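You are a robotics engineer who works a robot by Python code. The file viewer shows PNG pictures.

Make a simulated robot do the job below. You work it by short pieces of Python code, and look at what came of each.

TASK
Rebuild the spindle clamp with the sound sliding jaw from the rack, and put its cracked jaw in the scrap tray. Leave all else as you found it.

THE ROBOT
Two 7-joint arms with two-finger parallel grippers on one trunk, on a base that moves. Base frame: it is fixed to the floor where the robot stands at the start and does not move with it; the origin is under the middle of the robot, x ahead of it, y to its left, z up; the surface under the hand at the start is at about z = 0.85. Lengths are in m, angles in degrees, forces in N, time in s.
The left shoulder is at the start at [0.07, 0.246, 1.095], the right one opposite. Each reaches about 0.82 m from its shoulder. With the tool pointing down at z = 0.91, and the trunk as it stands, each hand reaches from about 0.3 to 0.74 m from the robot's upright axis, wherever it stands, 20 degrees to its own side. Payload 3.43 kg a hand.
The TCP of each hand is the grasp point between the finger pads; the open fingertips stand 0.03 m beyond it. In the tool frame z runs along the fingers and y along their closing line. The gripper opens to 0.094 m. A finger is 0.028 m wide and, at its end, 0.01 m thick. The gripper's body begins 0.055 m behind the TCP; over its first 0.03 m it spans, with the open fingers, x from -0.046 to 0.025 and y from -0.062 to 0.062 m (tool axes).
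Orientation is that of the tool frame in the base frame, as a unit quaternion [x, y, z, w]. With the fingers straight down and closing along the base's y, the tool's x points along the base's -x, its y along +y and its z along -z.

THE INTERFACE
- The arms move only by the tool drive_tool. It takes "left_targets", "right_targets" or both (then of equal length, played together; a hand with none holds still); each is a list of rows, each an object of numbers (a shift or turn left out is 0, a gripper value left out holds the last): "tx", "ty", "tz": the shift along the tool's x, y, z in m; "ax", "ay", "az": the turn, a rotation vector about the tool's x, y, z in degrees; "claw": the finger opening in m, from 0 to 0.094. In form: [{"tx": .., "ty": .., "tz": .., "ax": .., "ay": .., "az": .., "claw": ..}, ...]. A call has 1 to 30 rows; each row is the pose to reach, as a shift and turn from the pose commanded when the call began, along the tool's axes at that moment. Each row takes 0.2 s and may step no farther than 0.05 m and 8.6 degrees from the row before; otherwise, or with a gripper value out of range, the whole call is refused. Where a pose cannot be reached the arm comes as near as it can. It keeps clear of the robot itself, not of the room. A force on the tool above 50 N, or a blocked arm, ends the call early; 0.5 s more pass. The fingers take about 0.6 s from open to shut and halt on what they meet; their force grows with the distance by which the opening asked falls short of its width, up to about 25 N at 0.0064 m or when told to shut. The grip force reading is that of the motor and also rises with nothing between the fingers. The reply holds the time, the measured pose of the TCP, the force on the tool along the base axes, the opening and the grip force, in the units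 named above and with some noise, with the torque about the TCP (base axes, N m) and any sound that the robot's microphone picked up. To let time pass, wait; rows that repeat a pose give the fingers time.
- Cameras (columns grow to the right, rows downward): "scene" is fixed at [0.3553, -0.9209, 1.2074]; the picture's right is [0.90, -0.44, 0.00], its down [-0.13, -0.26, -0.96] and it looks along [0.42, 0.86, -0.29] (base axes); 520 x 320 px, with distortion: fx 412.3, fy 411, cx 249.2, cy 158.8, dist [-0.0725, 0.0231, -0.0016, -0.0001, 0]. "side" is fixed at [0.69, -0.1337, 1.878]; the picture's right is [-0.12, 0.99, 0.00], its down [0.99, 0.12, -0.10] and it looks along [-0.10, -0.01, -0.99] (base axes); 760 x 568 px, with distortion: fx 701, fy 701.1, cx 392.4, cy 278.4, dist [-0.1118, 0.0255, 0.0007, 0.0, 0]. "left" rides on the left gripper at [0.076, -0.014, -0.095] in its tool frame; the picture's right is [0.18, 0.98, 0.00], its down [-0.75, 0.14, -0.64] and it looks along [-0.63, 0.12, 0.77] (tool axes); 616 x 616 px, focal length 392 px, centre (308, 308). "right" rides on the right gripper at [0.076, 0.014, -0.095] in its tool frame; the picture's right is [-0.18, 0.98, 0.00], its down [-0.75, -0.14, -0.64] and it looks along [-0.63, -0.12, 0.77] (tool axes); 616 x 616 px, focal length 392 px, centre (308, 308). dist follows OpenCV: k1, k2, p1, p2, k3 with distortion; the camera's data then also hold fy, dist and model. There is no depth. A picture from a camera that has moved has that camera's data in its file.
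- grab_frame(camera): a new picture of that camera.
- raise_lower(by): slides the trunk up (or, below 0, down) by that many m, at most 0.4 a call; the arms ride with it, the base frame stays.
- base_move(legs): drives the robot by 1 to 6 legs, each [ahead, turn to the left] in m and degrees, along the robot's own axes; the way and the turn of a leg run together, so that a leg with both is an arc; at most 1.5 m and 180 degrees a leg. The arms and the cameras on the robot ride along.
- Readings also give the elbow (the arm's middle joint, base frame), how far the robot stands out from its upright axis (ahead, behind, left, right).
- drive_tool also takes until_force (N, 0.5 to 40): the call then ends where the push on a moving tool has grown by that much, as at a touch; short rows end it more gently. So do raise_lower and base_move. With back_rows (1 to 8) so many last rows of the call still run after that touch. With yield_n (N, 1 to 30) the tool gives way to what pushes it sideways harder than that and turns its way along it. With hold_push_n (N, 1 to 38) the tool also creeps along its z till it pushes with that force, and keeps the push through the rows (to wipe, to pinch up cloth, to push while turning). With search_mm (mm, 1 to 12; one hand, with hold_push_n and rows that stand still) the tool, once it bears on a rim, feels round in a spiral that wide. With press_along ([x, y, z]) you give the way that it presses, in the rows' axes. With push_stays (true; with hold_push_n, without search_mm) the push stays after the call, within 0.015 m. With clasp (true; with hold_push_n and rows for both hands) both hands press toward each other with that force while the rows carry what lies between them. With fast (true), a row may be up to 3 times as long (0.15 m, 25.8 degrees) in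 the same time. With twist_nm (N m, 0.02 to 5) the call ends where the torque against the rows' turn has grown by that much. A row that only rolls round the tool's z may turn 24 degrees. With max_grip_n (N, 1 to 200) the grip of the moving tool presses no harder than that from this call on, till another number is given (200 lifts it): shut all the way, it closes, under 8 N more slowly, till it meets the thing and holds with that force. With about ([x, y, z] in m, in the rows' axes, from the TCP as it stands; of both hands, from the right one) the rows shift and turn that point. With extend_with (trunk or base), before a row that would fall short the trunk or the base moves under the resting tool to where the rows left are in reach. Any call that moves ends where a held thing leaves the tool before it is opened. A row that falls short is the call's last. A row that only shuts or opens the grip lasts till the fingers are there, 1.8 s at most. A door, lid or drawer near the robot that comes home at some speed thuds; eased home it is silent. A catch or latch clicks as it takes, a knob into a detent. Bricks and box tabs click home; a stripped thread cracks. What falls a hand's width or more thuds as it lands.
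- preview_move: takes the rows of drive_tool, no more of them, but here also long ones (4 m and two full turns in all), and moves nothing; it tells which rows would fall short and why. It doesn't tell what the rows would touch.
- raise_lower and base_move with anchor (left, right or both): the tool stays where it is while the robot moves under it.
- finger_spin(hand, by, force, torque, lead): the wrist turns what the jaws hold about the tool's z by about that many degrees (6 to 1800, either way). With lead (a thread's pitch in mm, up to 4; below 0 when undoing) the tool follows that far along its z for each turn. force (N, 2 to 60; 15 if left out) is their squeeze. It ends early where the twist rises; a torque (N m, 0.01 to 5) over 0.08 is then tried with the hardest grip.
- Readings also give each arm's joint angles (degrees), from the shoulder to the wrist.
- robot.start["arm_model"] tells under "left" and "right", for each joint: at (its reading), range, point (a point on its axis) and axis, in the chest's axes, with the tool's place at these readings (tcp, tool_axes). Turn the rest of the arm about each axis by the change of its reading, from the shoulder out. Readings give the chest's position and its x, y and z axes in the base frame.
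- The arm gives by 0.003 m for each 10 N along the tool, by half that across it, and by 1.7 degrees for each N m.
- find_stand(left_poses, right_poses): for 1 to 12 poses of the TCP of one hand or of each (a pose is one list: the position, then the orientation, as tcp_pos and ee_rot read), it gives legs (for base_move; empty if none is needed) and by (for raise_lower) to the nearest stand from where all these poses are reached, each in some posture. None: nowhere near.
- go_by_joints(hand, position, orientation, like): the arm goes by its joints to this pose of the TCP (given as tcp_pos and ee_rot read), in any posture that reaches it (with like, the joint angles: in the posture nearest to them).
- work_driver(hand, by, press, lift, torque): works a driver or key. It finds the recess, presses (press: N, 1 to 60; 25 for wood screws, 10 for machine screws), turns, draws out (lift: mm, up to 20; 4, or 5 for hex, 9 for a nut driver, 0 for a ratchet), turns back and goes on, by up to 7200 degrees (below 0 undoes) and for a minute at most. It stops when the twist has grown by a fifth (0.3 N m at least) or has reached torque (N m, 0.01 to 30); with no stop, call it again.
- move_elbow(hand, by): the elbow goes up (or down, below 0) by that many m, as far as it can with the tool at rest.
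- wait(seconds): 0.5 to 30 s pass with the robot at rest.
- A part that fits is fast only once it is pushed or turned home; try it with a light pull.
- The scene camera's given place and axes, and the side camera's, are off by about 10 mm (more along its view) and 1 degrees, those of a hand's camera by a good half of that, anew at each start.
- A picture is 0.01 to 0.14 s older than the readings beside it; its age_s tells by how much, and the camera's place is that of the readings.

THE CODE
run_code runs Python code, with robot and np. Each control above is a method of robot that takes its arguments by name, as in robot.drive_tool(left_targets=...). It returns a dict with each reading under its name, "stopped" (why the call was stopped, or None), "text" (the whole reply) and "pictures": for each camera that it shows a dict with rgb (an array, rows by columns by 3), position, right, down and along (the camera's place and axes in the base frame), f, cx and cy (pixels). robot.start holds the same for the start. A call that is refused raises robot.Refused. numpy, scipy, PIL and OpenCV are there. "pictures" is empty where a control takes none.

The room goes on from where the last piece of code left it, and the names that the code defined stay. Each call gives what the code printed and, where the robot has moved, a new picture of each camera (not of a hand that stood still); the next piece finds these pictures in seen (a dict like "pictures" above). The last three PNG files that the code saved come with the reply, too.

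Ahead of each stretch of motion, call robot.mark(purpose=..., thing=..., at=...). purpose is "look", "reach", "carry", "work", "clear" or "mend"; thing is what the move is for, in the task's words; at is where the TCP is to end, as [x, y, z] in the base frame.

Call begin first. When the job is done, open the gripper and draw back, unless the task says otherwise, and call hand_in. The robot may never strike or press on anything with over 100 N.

Request:
begin()

```text
The code runs in /workdir/runs/start0.
t: 0.0
left_tcp_pos: [0.4702, 0.262, 1.0866]
left_ee_rot: [0.0, 1.0, 0.0, 0.0]
left_wrist_force: [0.4, -0.4, -0.4]
left_moment: [0.0, -0.02, -0.03]
left_grip_width: 0.0939
left_grasp_force: 0.0
left_joint angles: [167.0, 25.4, 16.1, 102.3, -3.5, -87.3, 46.1]
left_elbow: [0.1563, 0.3635, 1.3488]
right_tcp_pos: [0.343, -0.0994, 1.0067]
right_ee_rot: [-0.001, 1.0, 0.0, 0.0]
right_wrist_force: [-0.8, 0.5, 1.0]
right_moment: [0.0, -0.02, 0.0]
right_grip_width: 0.094
right_grasp_force: 0.2
right_joint angles: [169.6, 15.7, 35.7, 128.6, -6.1, -63.5, 65.6]
right_elbow: [0.1456, -0.3086, 1.3719]
trunk travel left (down, up): [-0.675, 0.165]
robot x, y, heading: [0.0012, 0.0003, 0.2]
stands out: [0.53, 0.272, 0.435, 0.378]
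chest position: [-0.0011, 0.0004, 1.0941]
chest axes: [[1.0, 0.0, -0.0001], [0.0, 1.0, -0.0001], [0.0001, 0.0001, 1.0]]
at 0 s; pictures: scene, right, left, side
```

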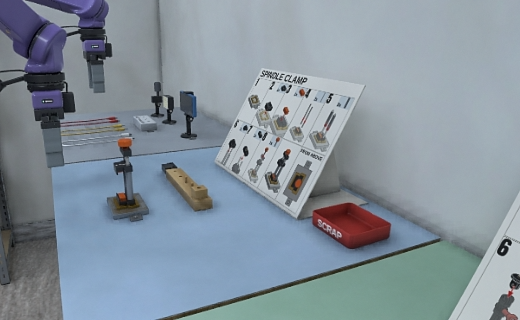

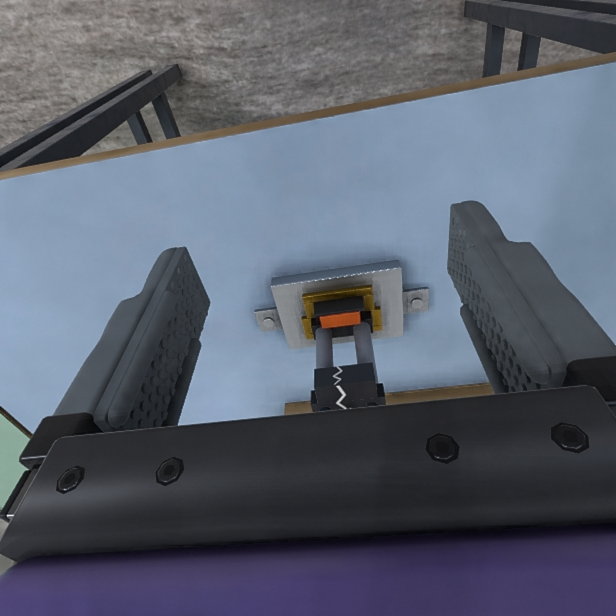

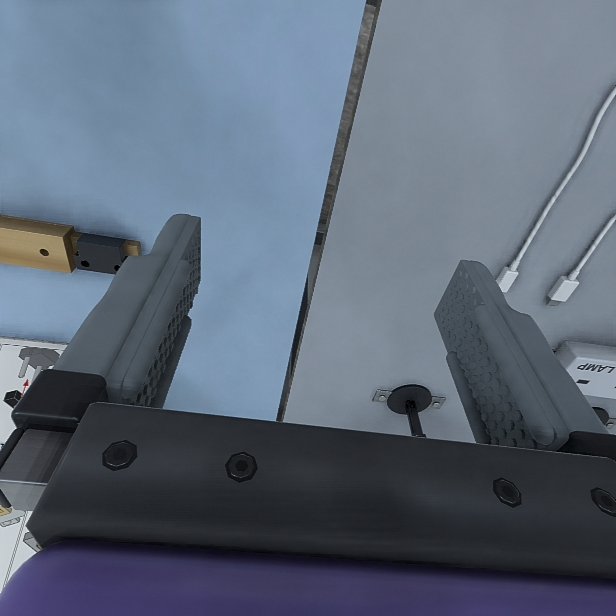

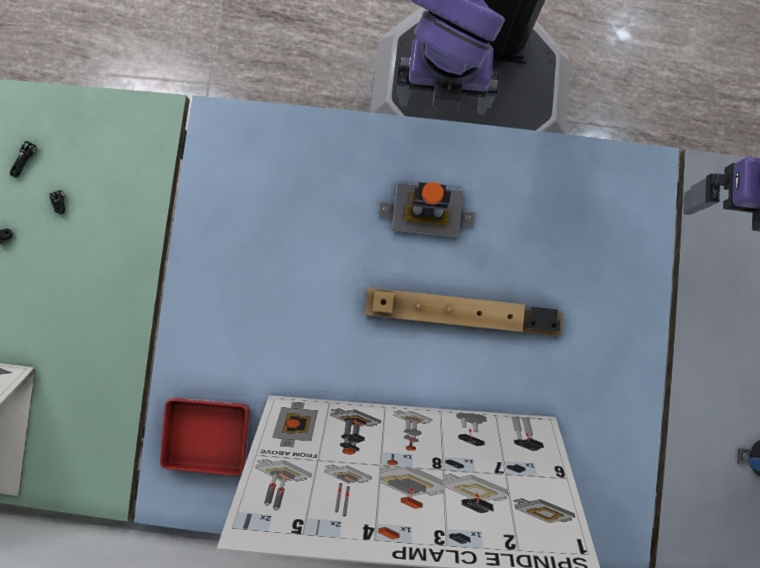

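```python
from PIL import Image
import cv2, os
print(robot.start.keys())
P=robot.start['pictures']
for k,v in P.items(): print(k, {a:b for a,b in v.items() if a!='rgb'})
def crop(img,box,s,name,rot=0):
    im=Image.fromarray(img).crop(box); im=im.resize((int(im.width*s),int(im.height*s)),Image.LANCZOS)
    if rot: im=im.rotate(rot,expand=True)
    im.save(name)
crop(P['side']['rgb'],(210,385,610,568),3.5,'a.png',180)
crop(P['scene']['rgb'],(200,60,380,220),6,'b.png')
crop(P['scene']['rgb'],(80,120,240,240),7,'c.png')
print(os.listdir('.'))
```

```text
dict_keys(['stopped', 'text', 't', 'left_tcp_pos', 'left_ee_rot', 'left_wrist_force', 'left_moment', 'left_grip_width', 'left_grasp_force', 'left_joint angles', 'left_elbow', 'right_tcp_pos', 'right_ee_rot', 'right_wrist_force', 'right_moment', 'right_grip_width', 'right_grasp_force', 'right_joint angles', 'right_elbow', 'trunk travel left (down, up)', 'robot x, y, heading', 'stands out', 'chest position', 'chest axes', 'pictures', 'arm_model'])
scene {'position': array([ 0.3553, -0.9209,  1.2074]), 'right': array([ 0.8973, -0.4414,  0.    ]), 'down': array([-0.1263, -0.2567, -0.9582]), 'along': array([ 0.423 ,  0.8598, -0.2861]), 'f': 412.3, 'cx': 249.2, 'cy': 158.8, 'fy': 411.0, 'dist': array([-0.0725,  0.0231, -0.0016, -0.0001,  0.    ]), 'model': 'radial', 'age_s': 0.063}
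right {'position': array([ 0.2684, -0.0855,  1.1011]), 'right': array([ 0.1836,  0.983 , -0.0014]), 'down': array([ 0.7532, -0.1397,  0.6428]), 'along': array([ 0.6317, -0.1191, -0.766 ]), 'f': 391.8, 'cx': 308.0, 'cy': 308.0, 'age_s': 0.053}
left {'position': array([0.3922, 0.2488, 1.1804]), 'right': array([-1.84e-01,  9.83e-01, -4.00e-04]), 'down': array([0.7538, 0.1414, 0.6416]), 'along': array([ 0.6308,  0.1177, -0.767 ]), 'f': 391.8, 'cx': 308.0, 'cy': 308.0, 'age_s': 0.044}
side {'position': array([ 0.69  , -0.1337,  1.878 ]), 'right': array([-0.1233,  0.9924,  0.    ]), 'down': array([ 0.9873,  0.1227, -0.1007]), 'along': array([-0.0999, -0.0124, -0.9949]), 'f': 701.0, 'cx': 392.4, 'cy': 278.4, 'fy': 701.1, 'dist': array([-0.1118,  0.0255,  0.0007,  0.    ,  0.    ]), 'model': 'radial', 'age_s': 0.122}
['now.json', '.link', '.new', 'a.png', '.mark', 'c.png', '.shown', 'printed.txt', 'pics', 'b.png']
at 0 s; pictures: a.png, b.png, c.png
```

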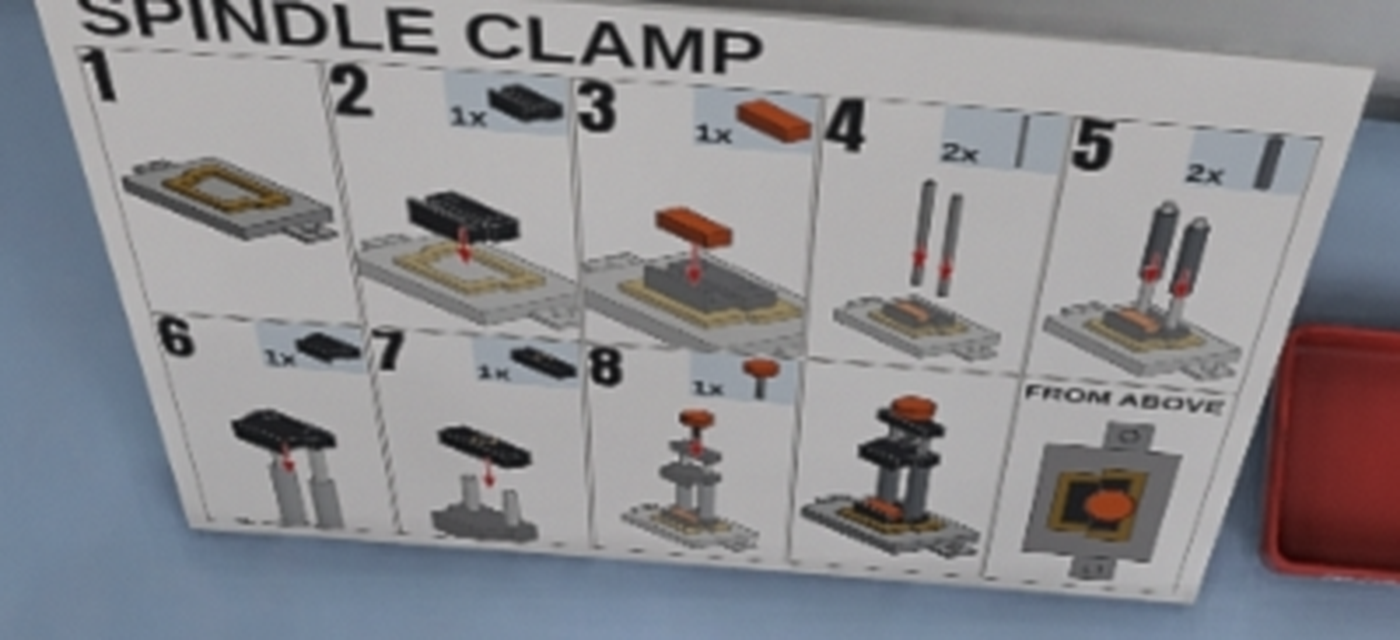

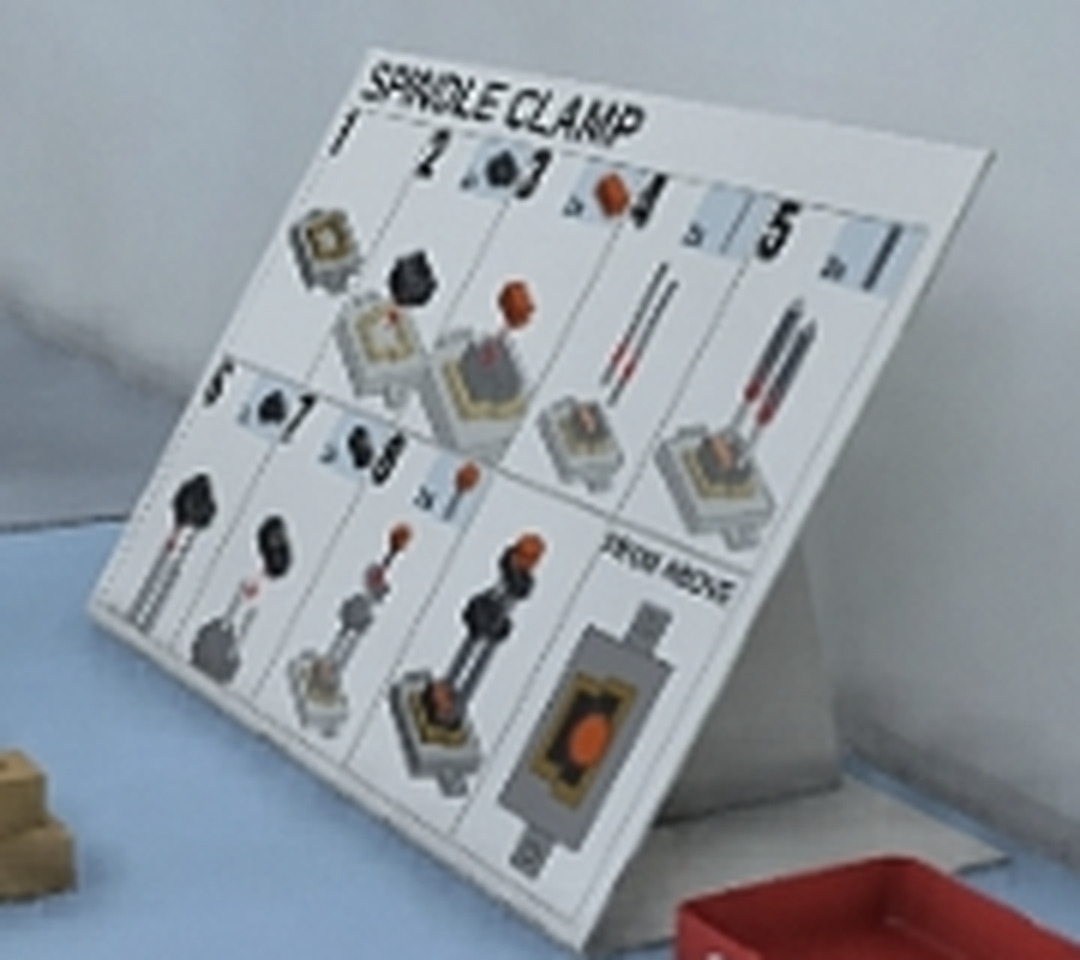

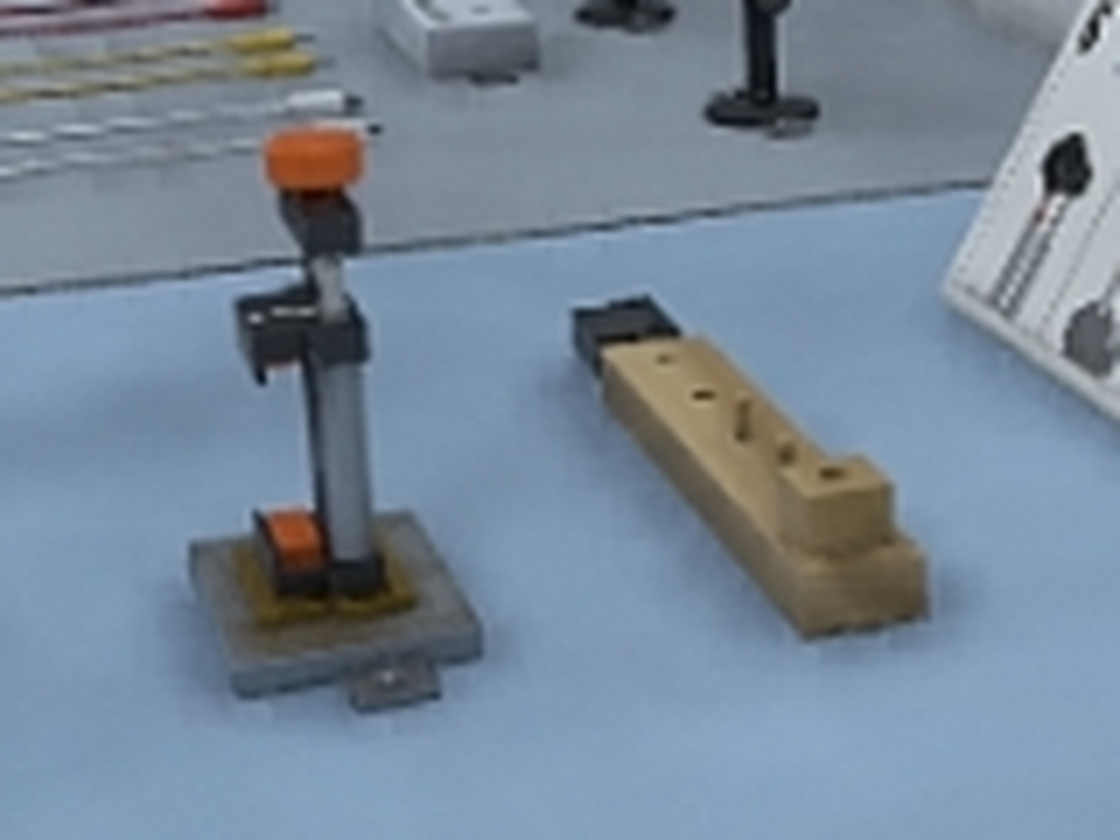

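```python
crop(P['side']['rgb'],(350,160,580,350),6,'a.png')
crop(P['right']['rgb'],(240,240,440,430),6,'b.png')
crop(P['left']['rgb'],(0,190,160,300),7,'c.png')
print(os.listdir('pics'))
print(robot.start['arm_model'])
```

```text
['001_scene.png', '001_right.png', '000_scene.png', '000_left.json', '001_right.json', '000_left.png', '000_scene.json', '001_side.png', '001_side.json', '000_right.png', '001_left.png', '001_left.json', '000_side.json', '001_scene.json', '000_right.json', '000_side.png']
{'left': {'at': [167.01, 25.45, 16.1, 102.32, -3.5, -87.29, 46.06], 'range': [[-66.0, 170.0], [-23.0, 147.0], [-147.0, 147.0], [2.0, 144.0], [-164.0, 164.0], [-164.0, 164.0], [-172.0, 172.0]], 'point': [[0.0699, 0.177, 0.0001], [0.0699, 0.2462, 0.0001], [0.0875, 0.2835, 0.0765], [0.1572, 0.3632, 0.2519], [0.2652, 0.3381, 0.2463], [0.4694, 0.2616, 0.1814], [0.4694, 0.2616, 0.1264]], 'axis': [[0.0, -1.0, -0.0001], [-0.9744, 0.0, 0.2247], [-0.2029, -0.4297, -0.8799], [0.1775, 0.8676, -0.4646], [-0.8976, 0.3363, 0.2851], [-0.6237, -0.601, 0.4998], [-0.0006, 0.0, 1.0]], 'slides': [False, False, False, False, False, False, False], 'tcp': [0.4695, 0.2616, -0.0086], 'tool_axes': [[-1.0, -0.0002, -0.0006], [-0.0002, 1.0, 0.0], [0.0006, 0.0, -1.0]]}, 'right': {'at': [169.6, 15.66, 35.74, 128.61, -6.11, -63.51, 65.65], 'range': [[-66.0, 170.0], [-23.0, 147.0], [-147.0, 147.0], [2.0, 144.0], [-164.0, 164.0], [-164.0, 164.0], [-172.0, 172.0]], 'point': [[0.0699, -0.1771, 0.0001], [0.0699, -0.2463, 0.0001], [0.085, -0.2698, 0.0823], [0.1447, -0.3079, 0.2745], [0.2216, -0.2386, 0.2341], [0.3439, -0.1004, 0.1012], [0.3439, -0.1003, 0.0462]], 'axis': [[0.0, -1.0, -0.0001], [0.9836, 0.0, -0.1804], [0.1737, -0.27, 0.947], [-0.5349, 0.7816, 0.321], [0.5377, 0.6079, -0.5842], [0.7896, -0.356, -0.4998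], [0.0005, 0.0003, -1.0]], 'slides': [False, False, False, False, False, False, False], 'tcp': [0.344, -0.1003, -0.0888], 'tool_axes': [[-1.0, -0.0012, -0.0005], [-0.0012, 1.0, 0.0003], [0.0005, 0.0003, -1.0]]}}
at 0 s; pictures: a.png, b.png, c.png
```

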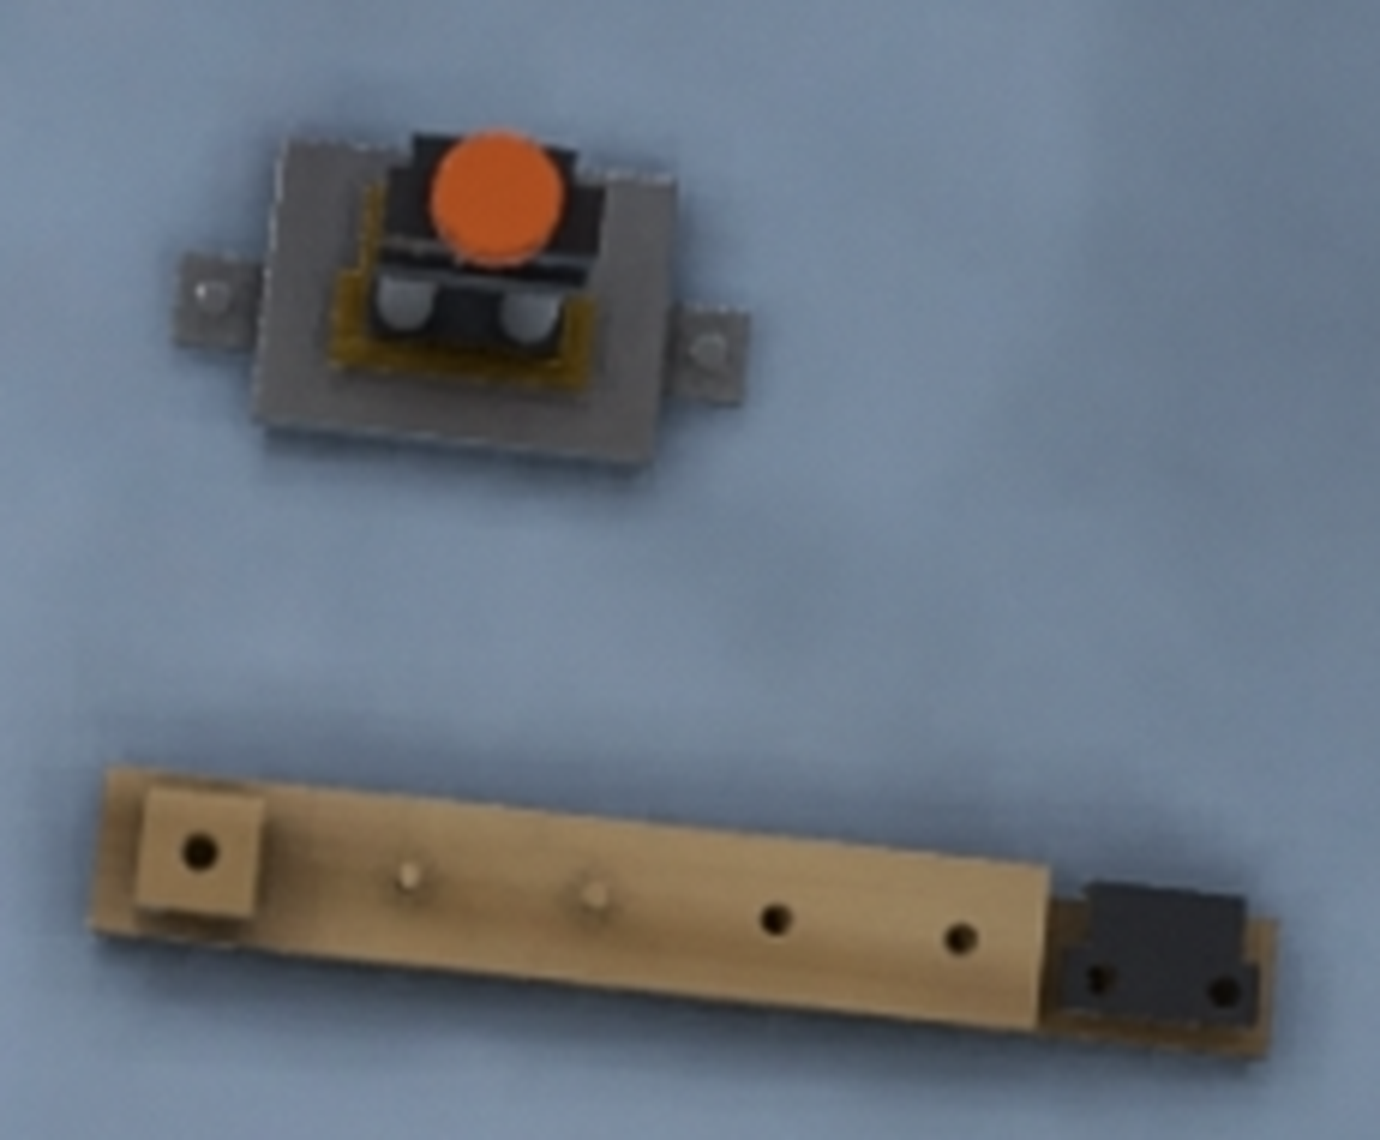

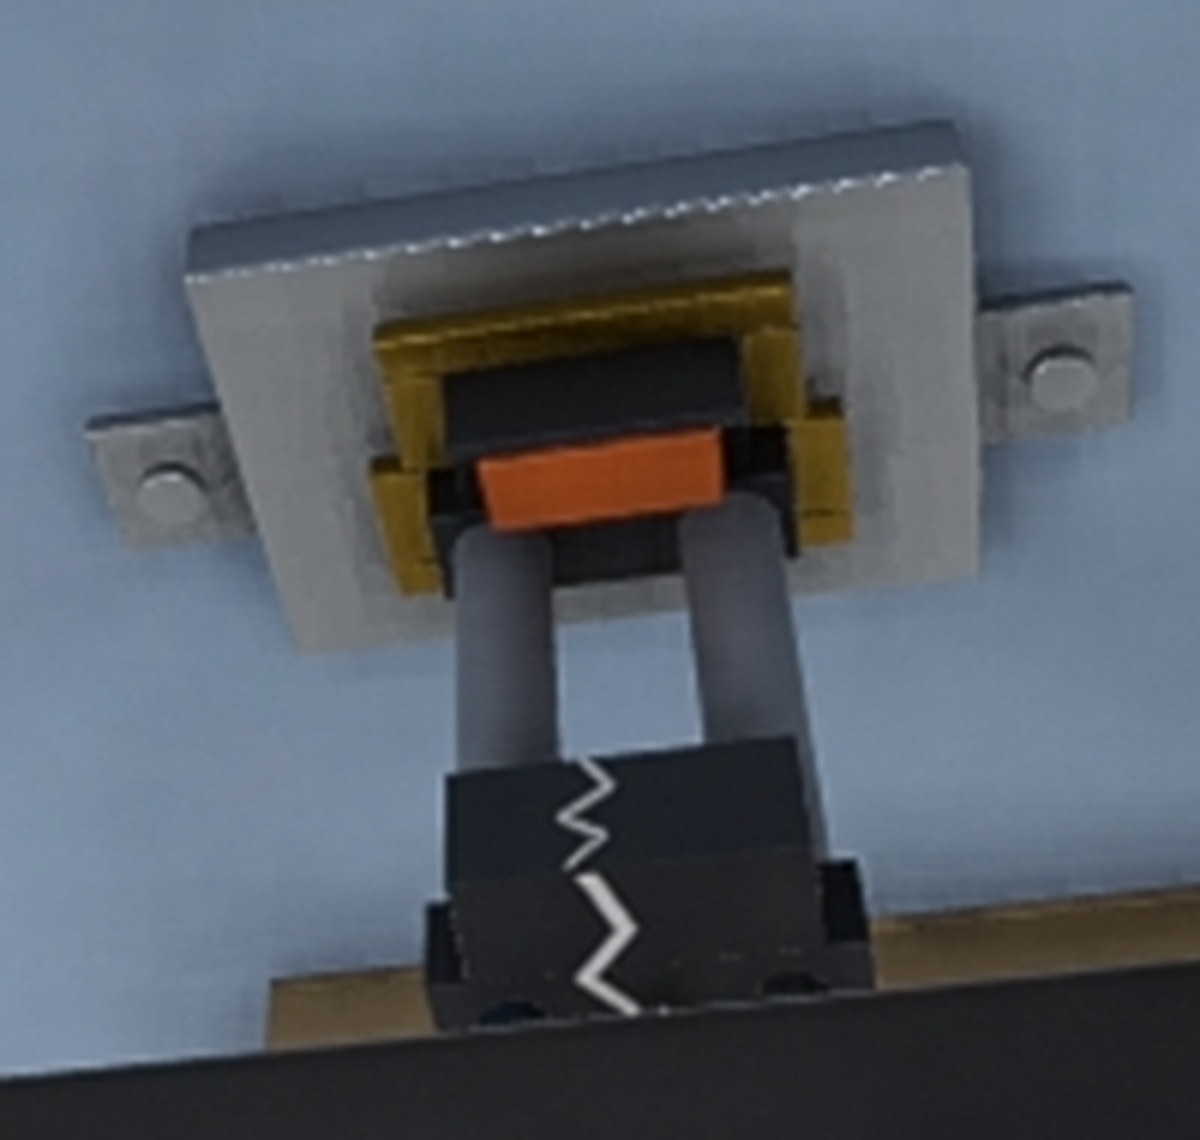

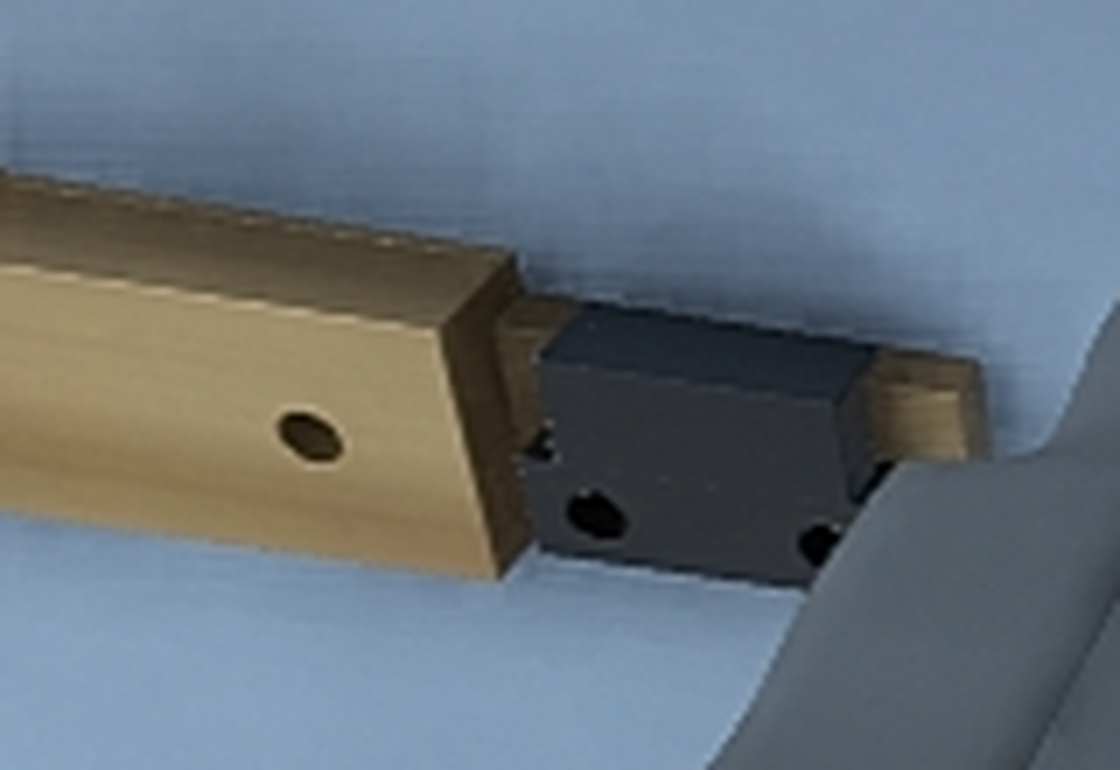

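```python
from scipy.spatial.transform import Rotation as R
def grab(cam,n=8):
    acc=None
    for i in range(n):
        r=robot.grab_frame(camera=cam); p=r['pictures'][cam]
        acc=p['rgb'].astype(float) if acc is None else acc+p['rgb']
    p=dict(p); p['rgb']=(acc/n).round().astype(np.uint8); p['r']={k:v for k,v in r.items() if k!='pictures'}
    return p
def ray(p,u,v):
    K=np.array([[p['f'],0,p['cx']],[0,p.get('fy',p['f']),p['cy']],[0,0,1.]])
    d=np.array(p.get('dist',np.zeros(5)),float)
    x,y=cv2.undistortPoints(np.array([[[u,v]]],float),K,d).ravel()
    w=x*np.array(p['right'])+y*np.array(p['down'])+np.array(p['along'])
    return np.array(p['position']),w/np.linalg.norm(w)
def onz(p,u,v,z):
    o,w=ray(p,u,v); return o+w*(z-o[2])/w[2]
def tri(obs):
    A=np.zeros((3,3));b=np.zeros(3)
    rs=[ray(*o) for o in obs]
    for o,w in rs:
        M=np.eye(3)-np.outer(w,w);A+=M;b+=M@o
    X=np.linalg.solve(A,b)
    return X,[round(float(np.linalg.norm(np.cross(X-o,w))),4) for o,w in rs]
np.set_printoptions(precision=4,suppress=True)
S0={c:grab(c,10) for c in ['scene','side','right','left']}
def gcrop(img,box,s,name,step=10,gain=1.0,gamma=1.0,marks=None):
    from PIL import ImageDraw
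    a=np.clip(255*((img/255.)**gamma)*gain,0,255).astype(np.uint8)
    im=Image.fromarray(a).crop(box); im=im.resize((int(im.width*s),int(im.height*s)),Image.BICUBIC)
    d=ImageDraw.Draw(im)
    for u in range((box[0]//step+1)*step,box[2],step):
        x=(u-box[0]+.5)*s; d.line([(x,0),(x,8)],fill=(255,255,0)); d.text((x+2,8),str(u),fill=(255,255,0))
    for v in range((box[1]//step+1)*step,box[3],step):
        y=(v-box[1]+.5)*s; d.line([(0,y),(8,y)],fill=(255,255,0)); d.text((10,y-5),str(v),fill=(255,255,0))
    if marks is not None:
        for (u,v) in marks:
            x=(u-box[0]+.5)*s;y=(v-box[1]+.5)*s
            d.line([(x-5,y),(x+5,y)],fill=(0,255,0));d.line([(x,y-5),(x,y+5)],fill=(0,255,0))
    im.save(name)
gcrop(S0['scene']['rgb'],(95,130,165,230),12,'a.png',gamma=0.7)
gcrop(S0['side']['rgb'],(370,170,490,250),11,'b.png',gamma=0.7)
gcrop(S0['side']['rgb'],(490,290,580,350),13,'c.png',gamma=0.7)
```

```text
at 0 s; pictures: a.png, b.png, c.png
```

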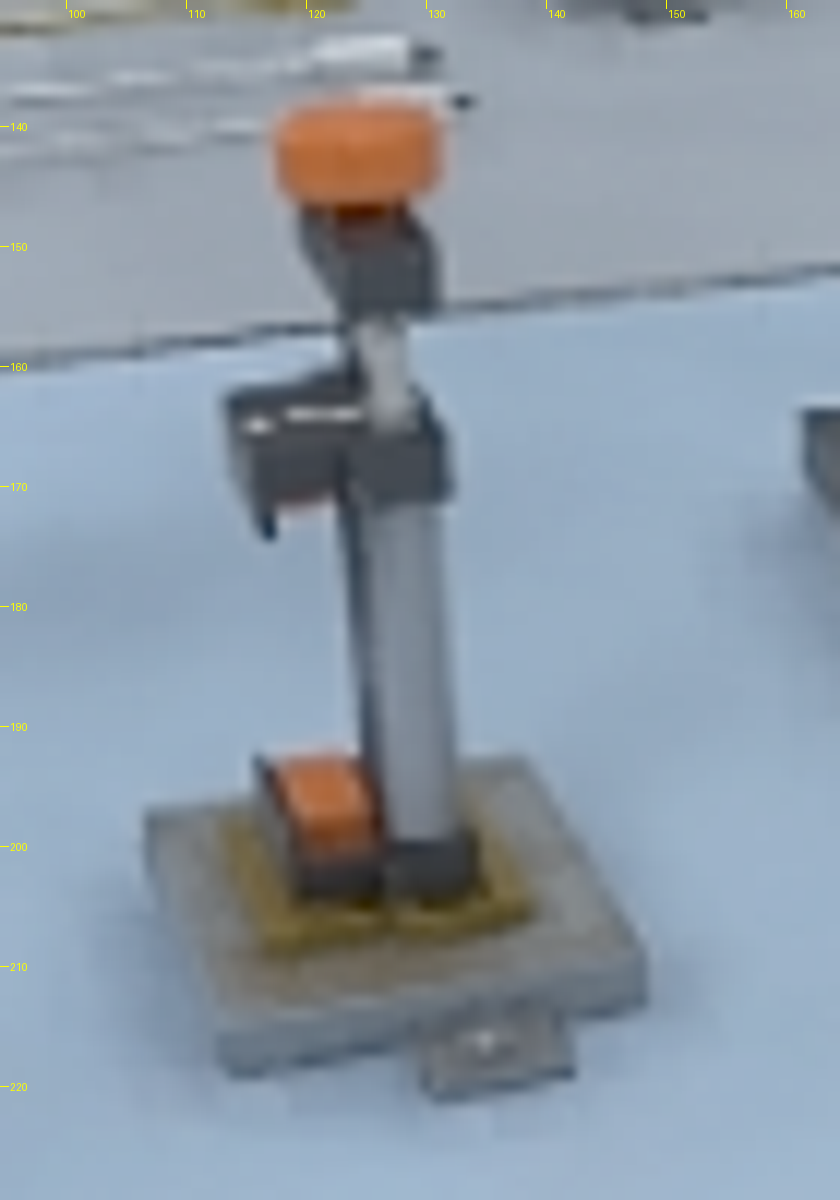

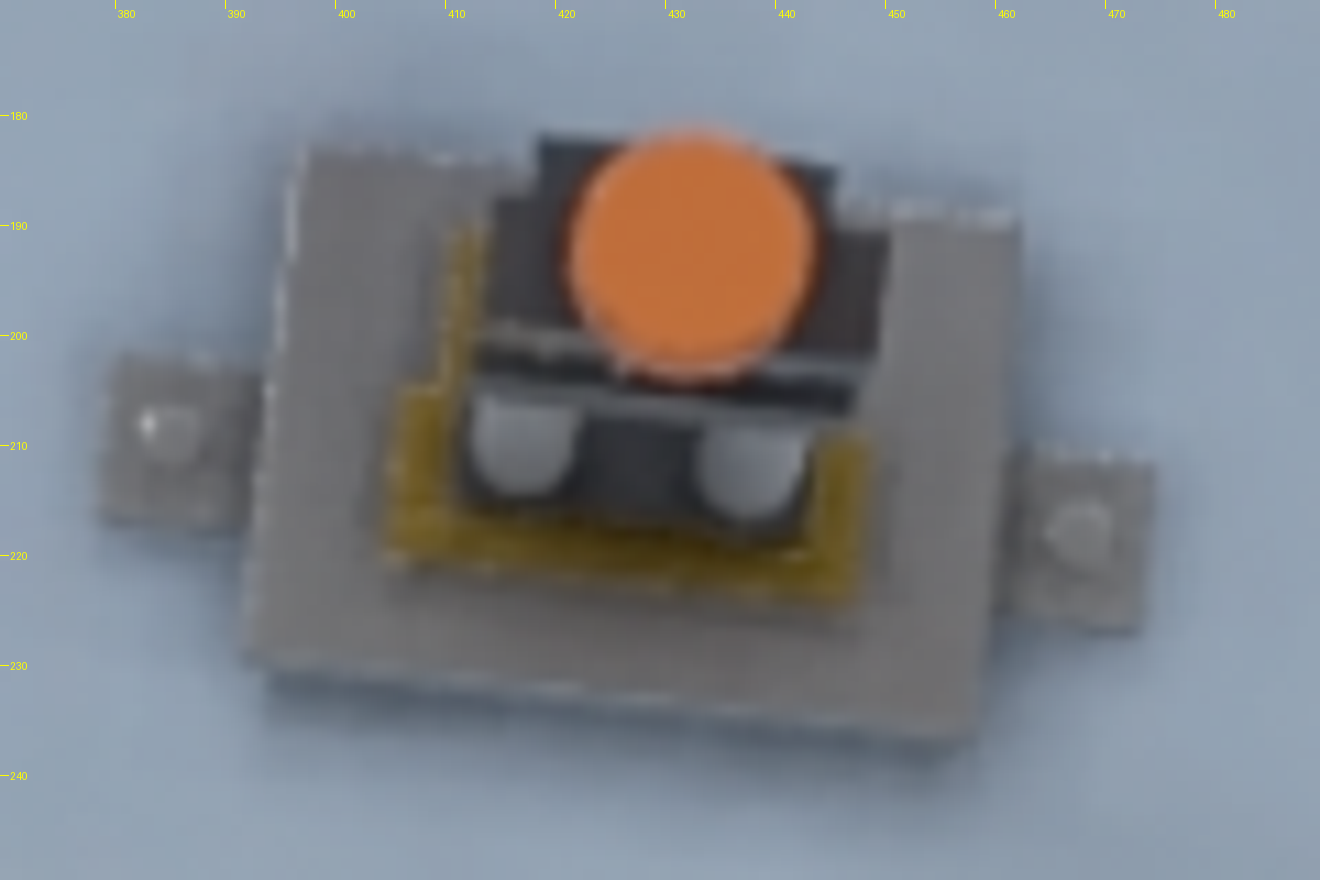

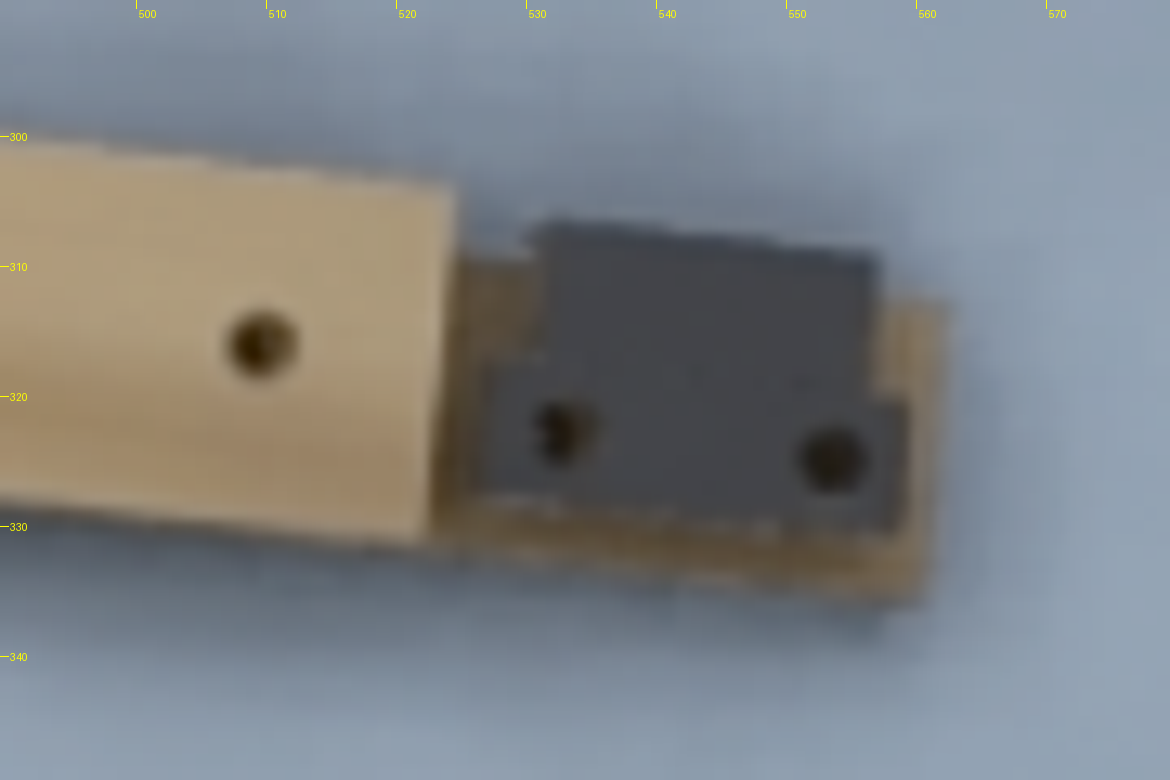

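```python
gcrop(S0['right']['rgb'],(245,250,345,420),8,'a.png',gamma=0.7)
gcrop(S0['right']['rgb'],(335,250,435,420),8,'b.png',gamma=0.7)
gcrop(S0['scene']['rgb'],(155,155,220,215),16,'c.png',gamma=0.7)
```

```text
at 0 s; pictures: a.png, b.png, c.png
```

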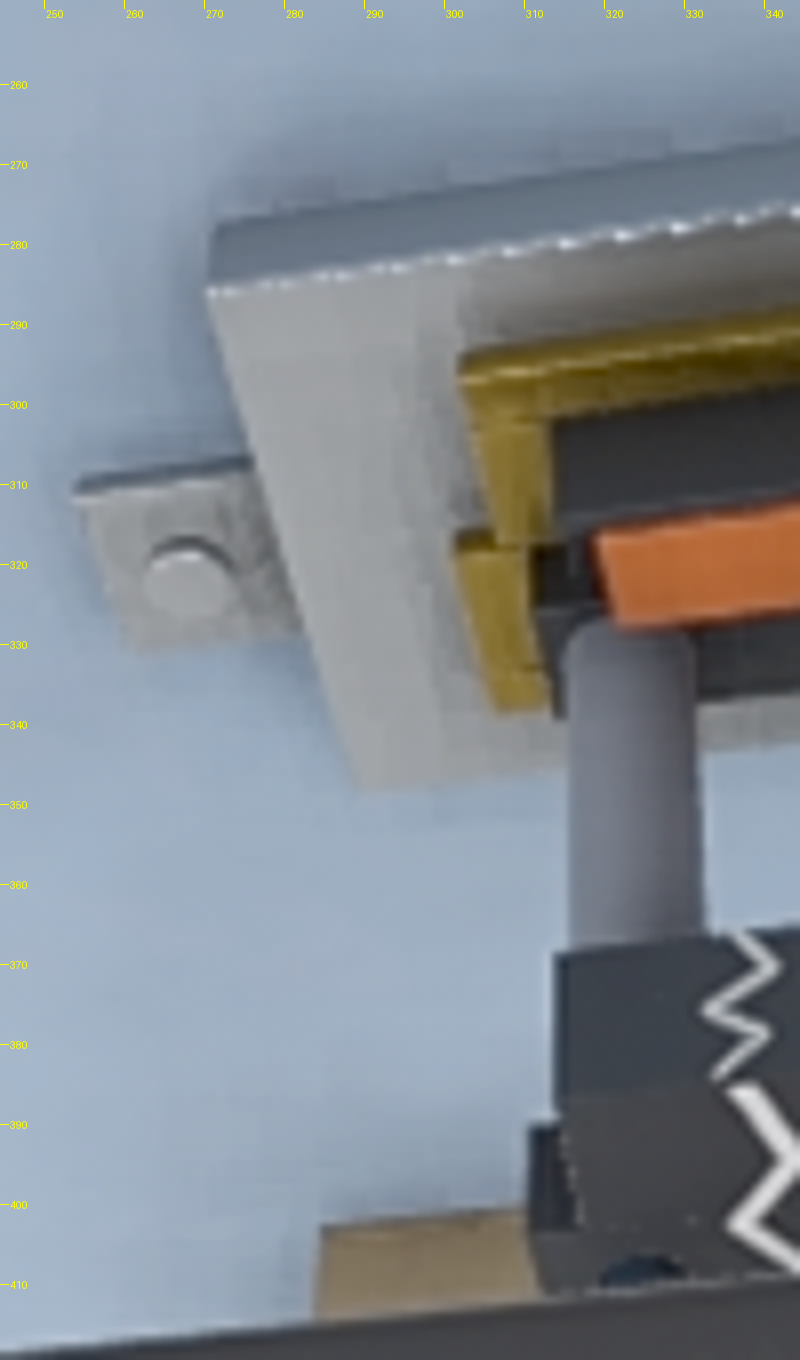

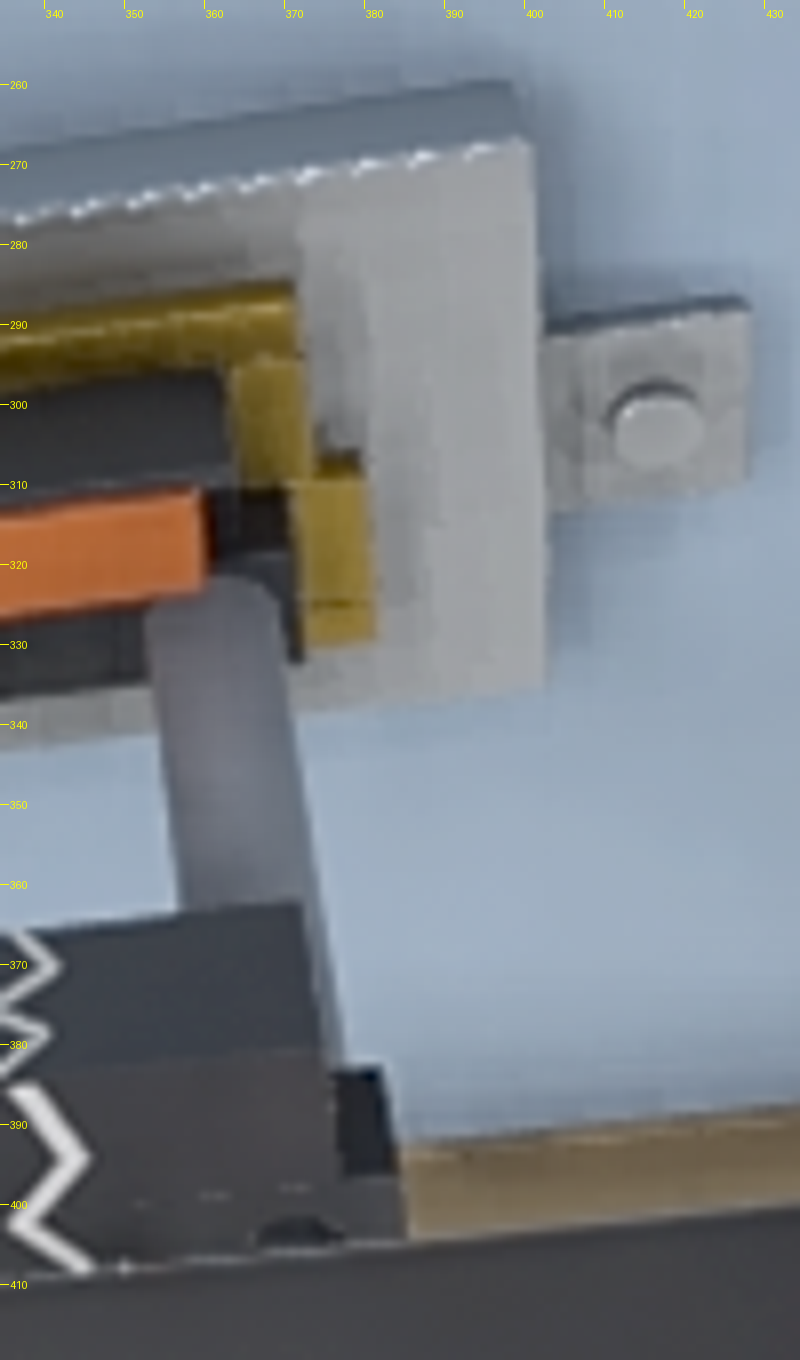

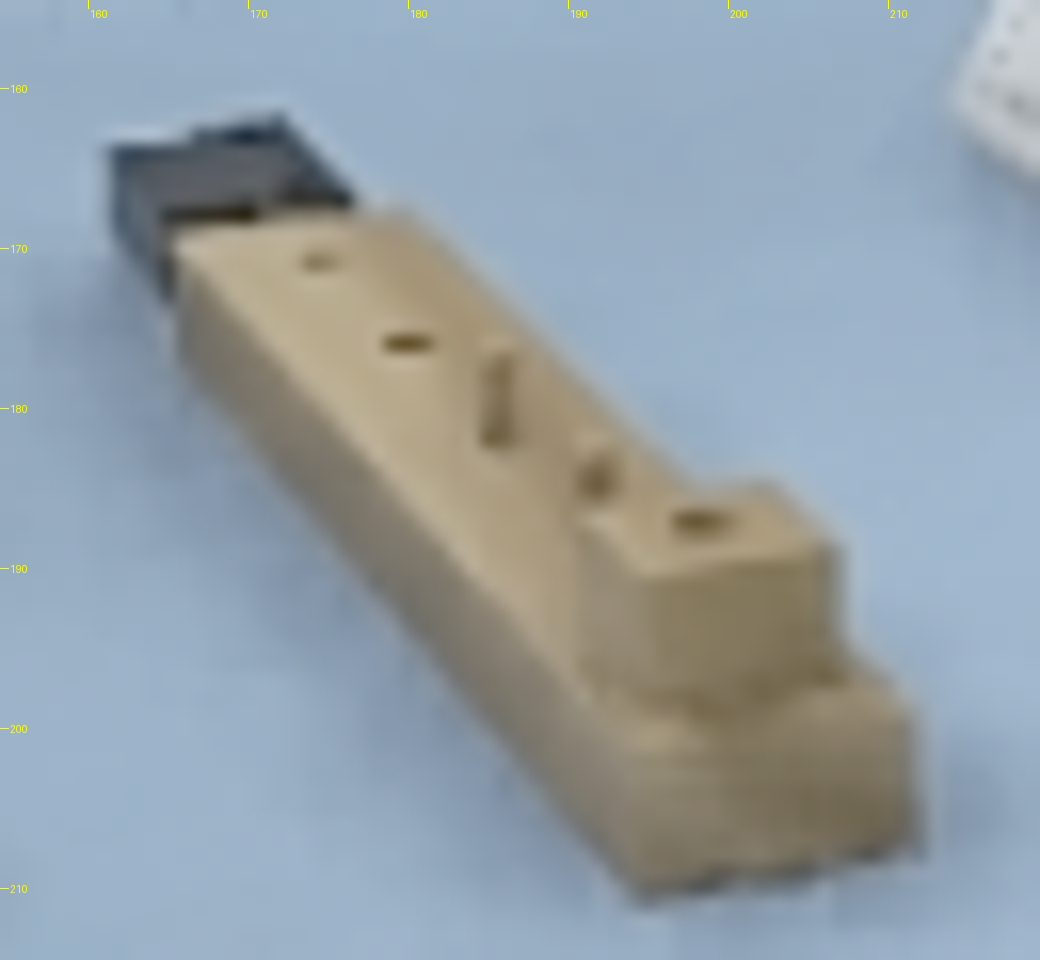

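```python
gcrop(S0['side']['rgb'],(355,275,490,335),10,'a.png',gamma=0.8)
gcrop(S0['left']['rgb'],(20,205,150,290),10,'b.png',gamma=0.7)
gcrop(S0['scene']['rgb'],(300,190,400,260),12,'c.png',gamma=0.7)
```

```text
at 0 s; pictures: a.png, b.png, c.png
```

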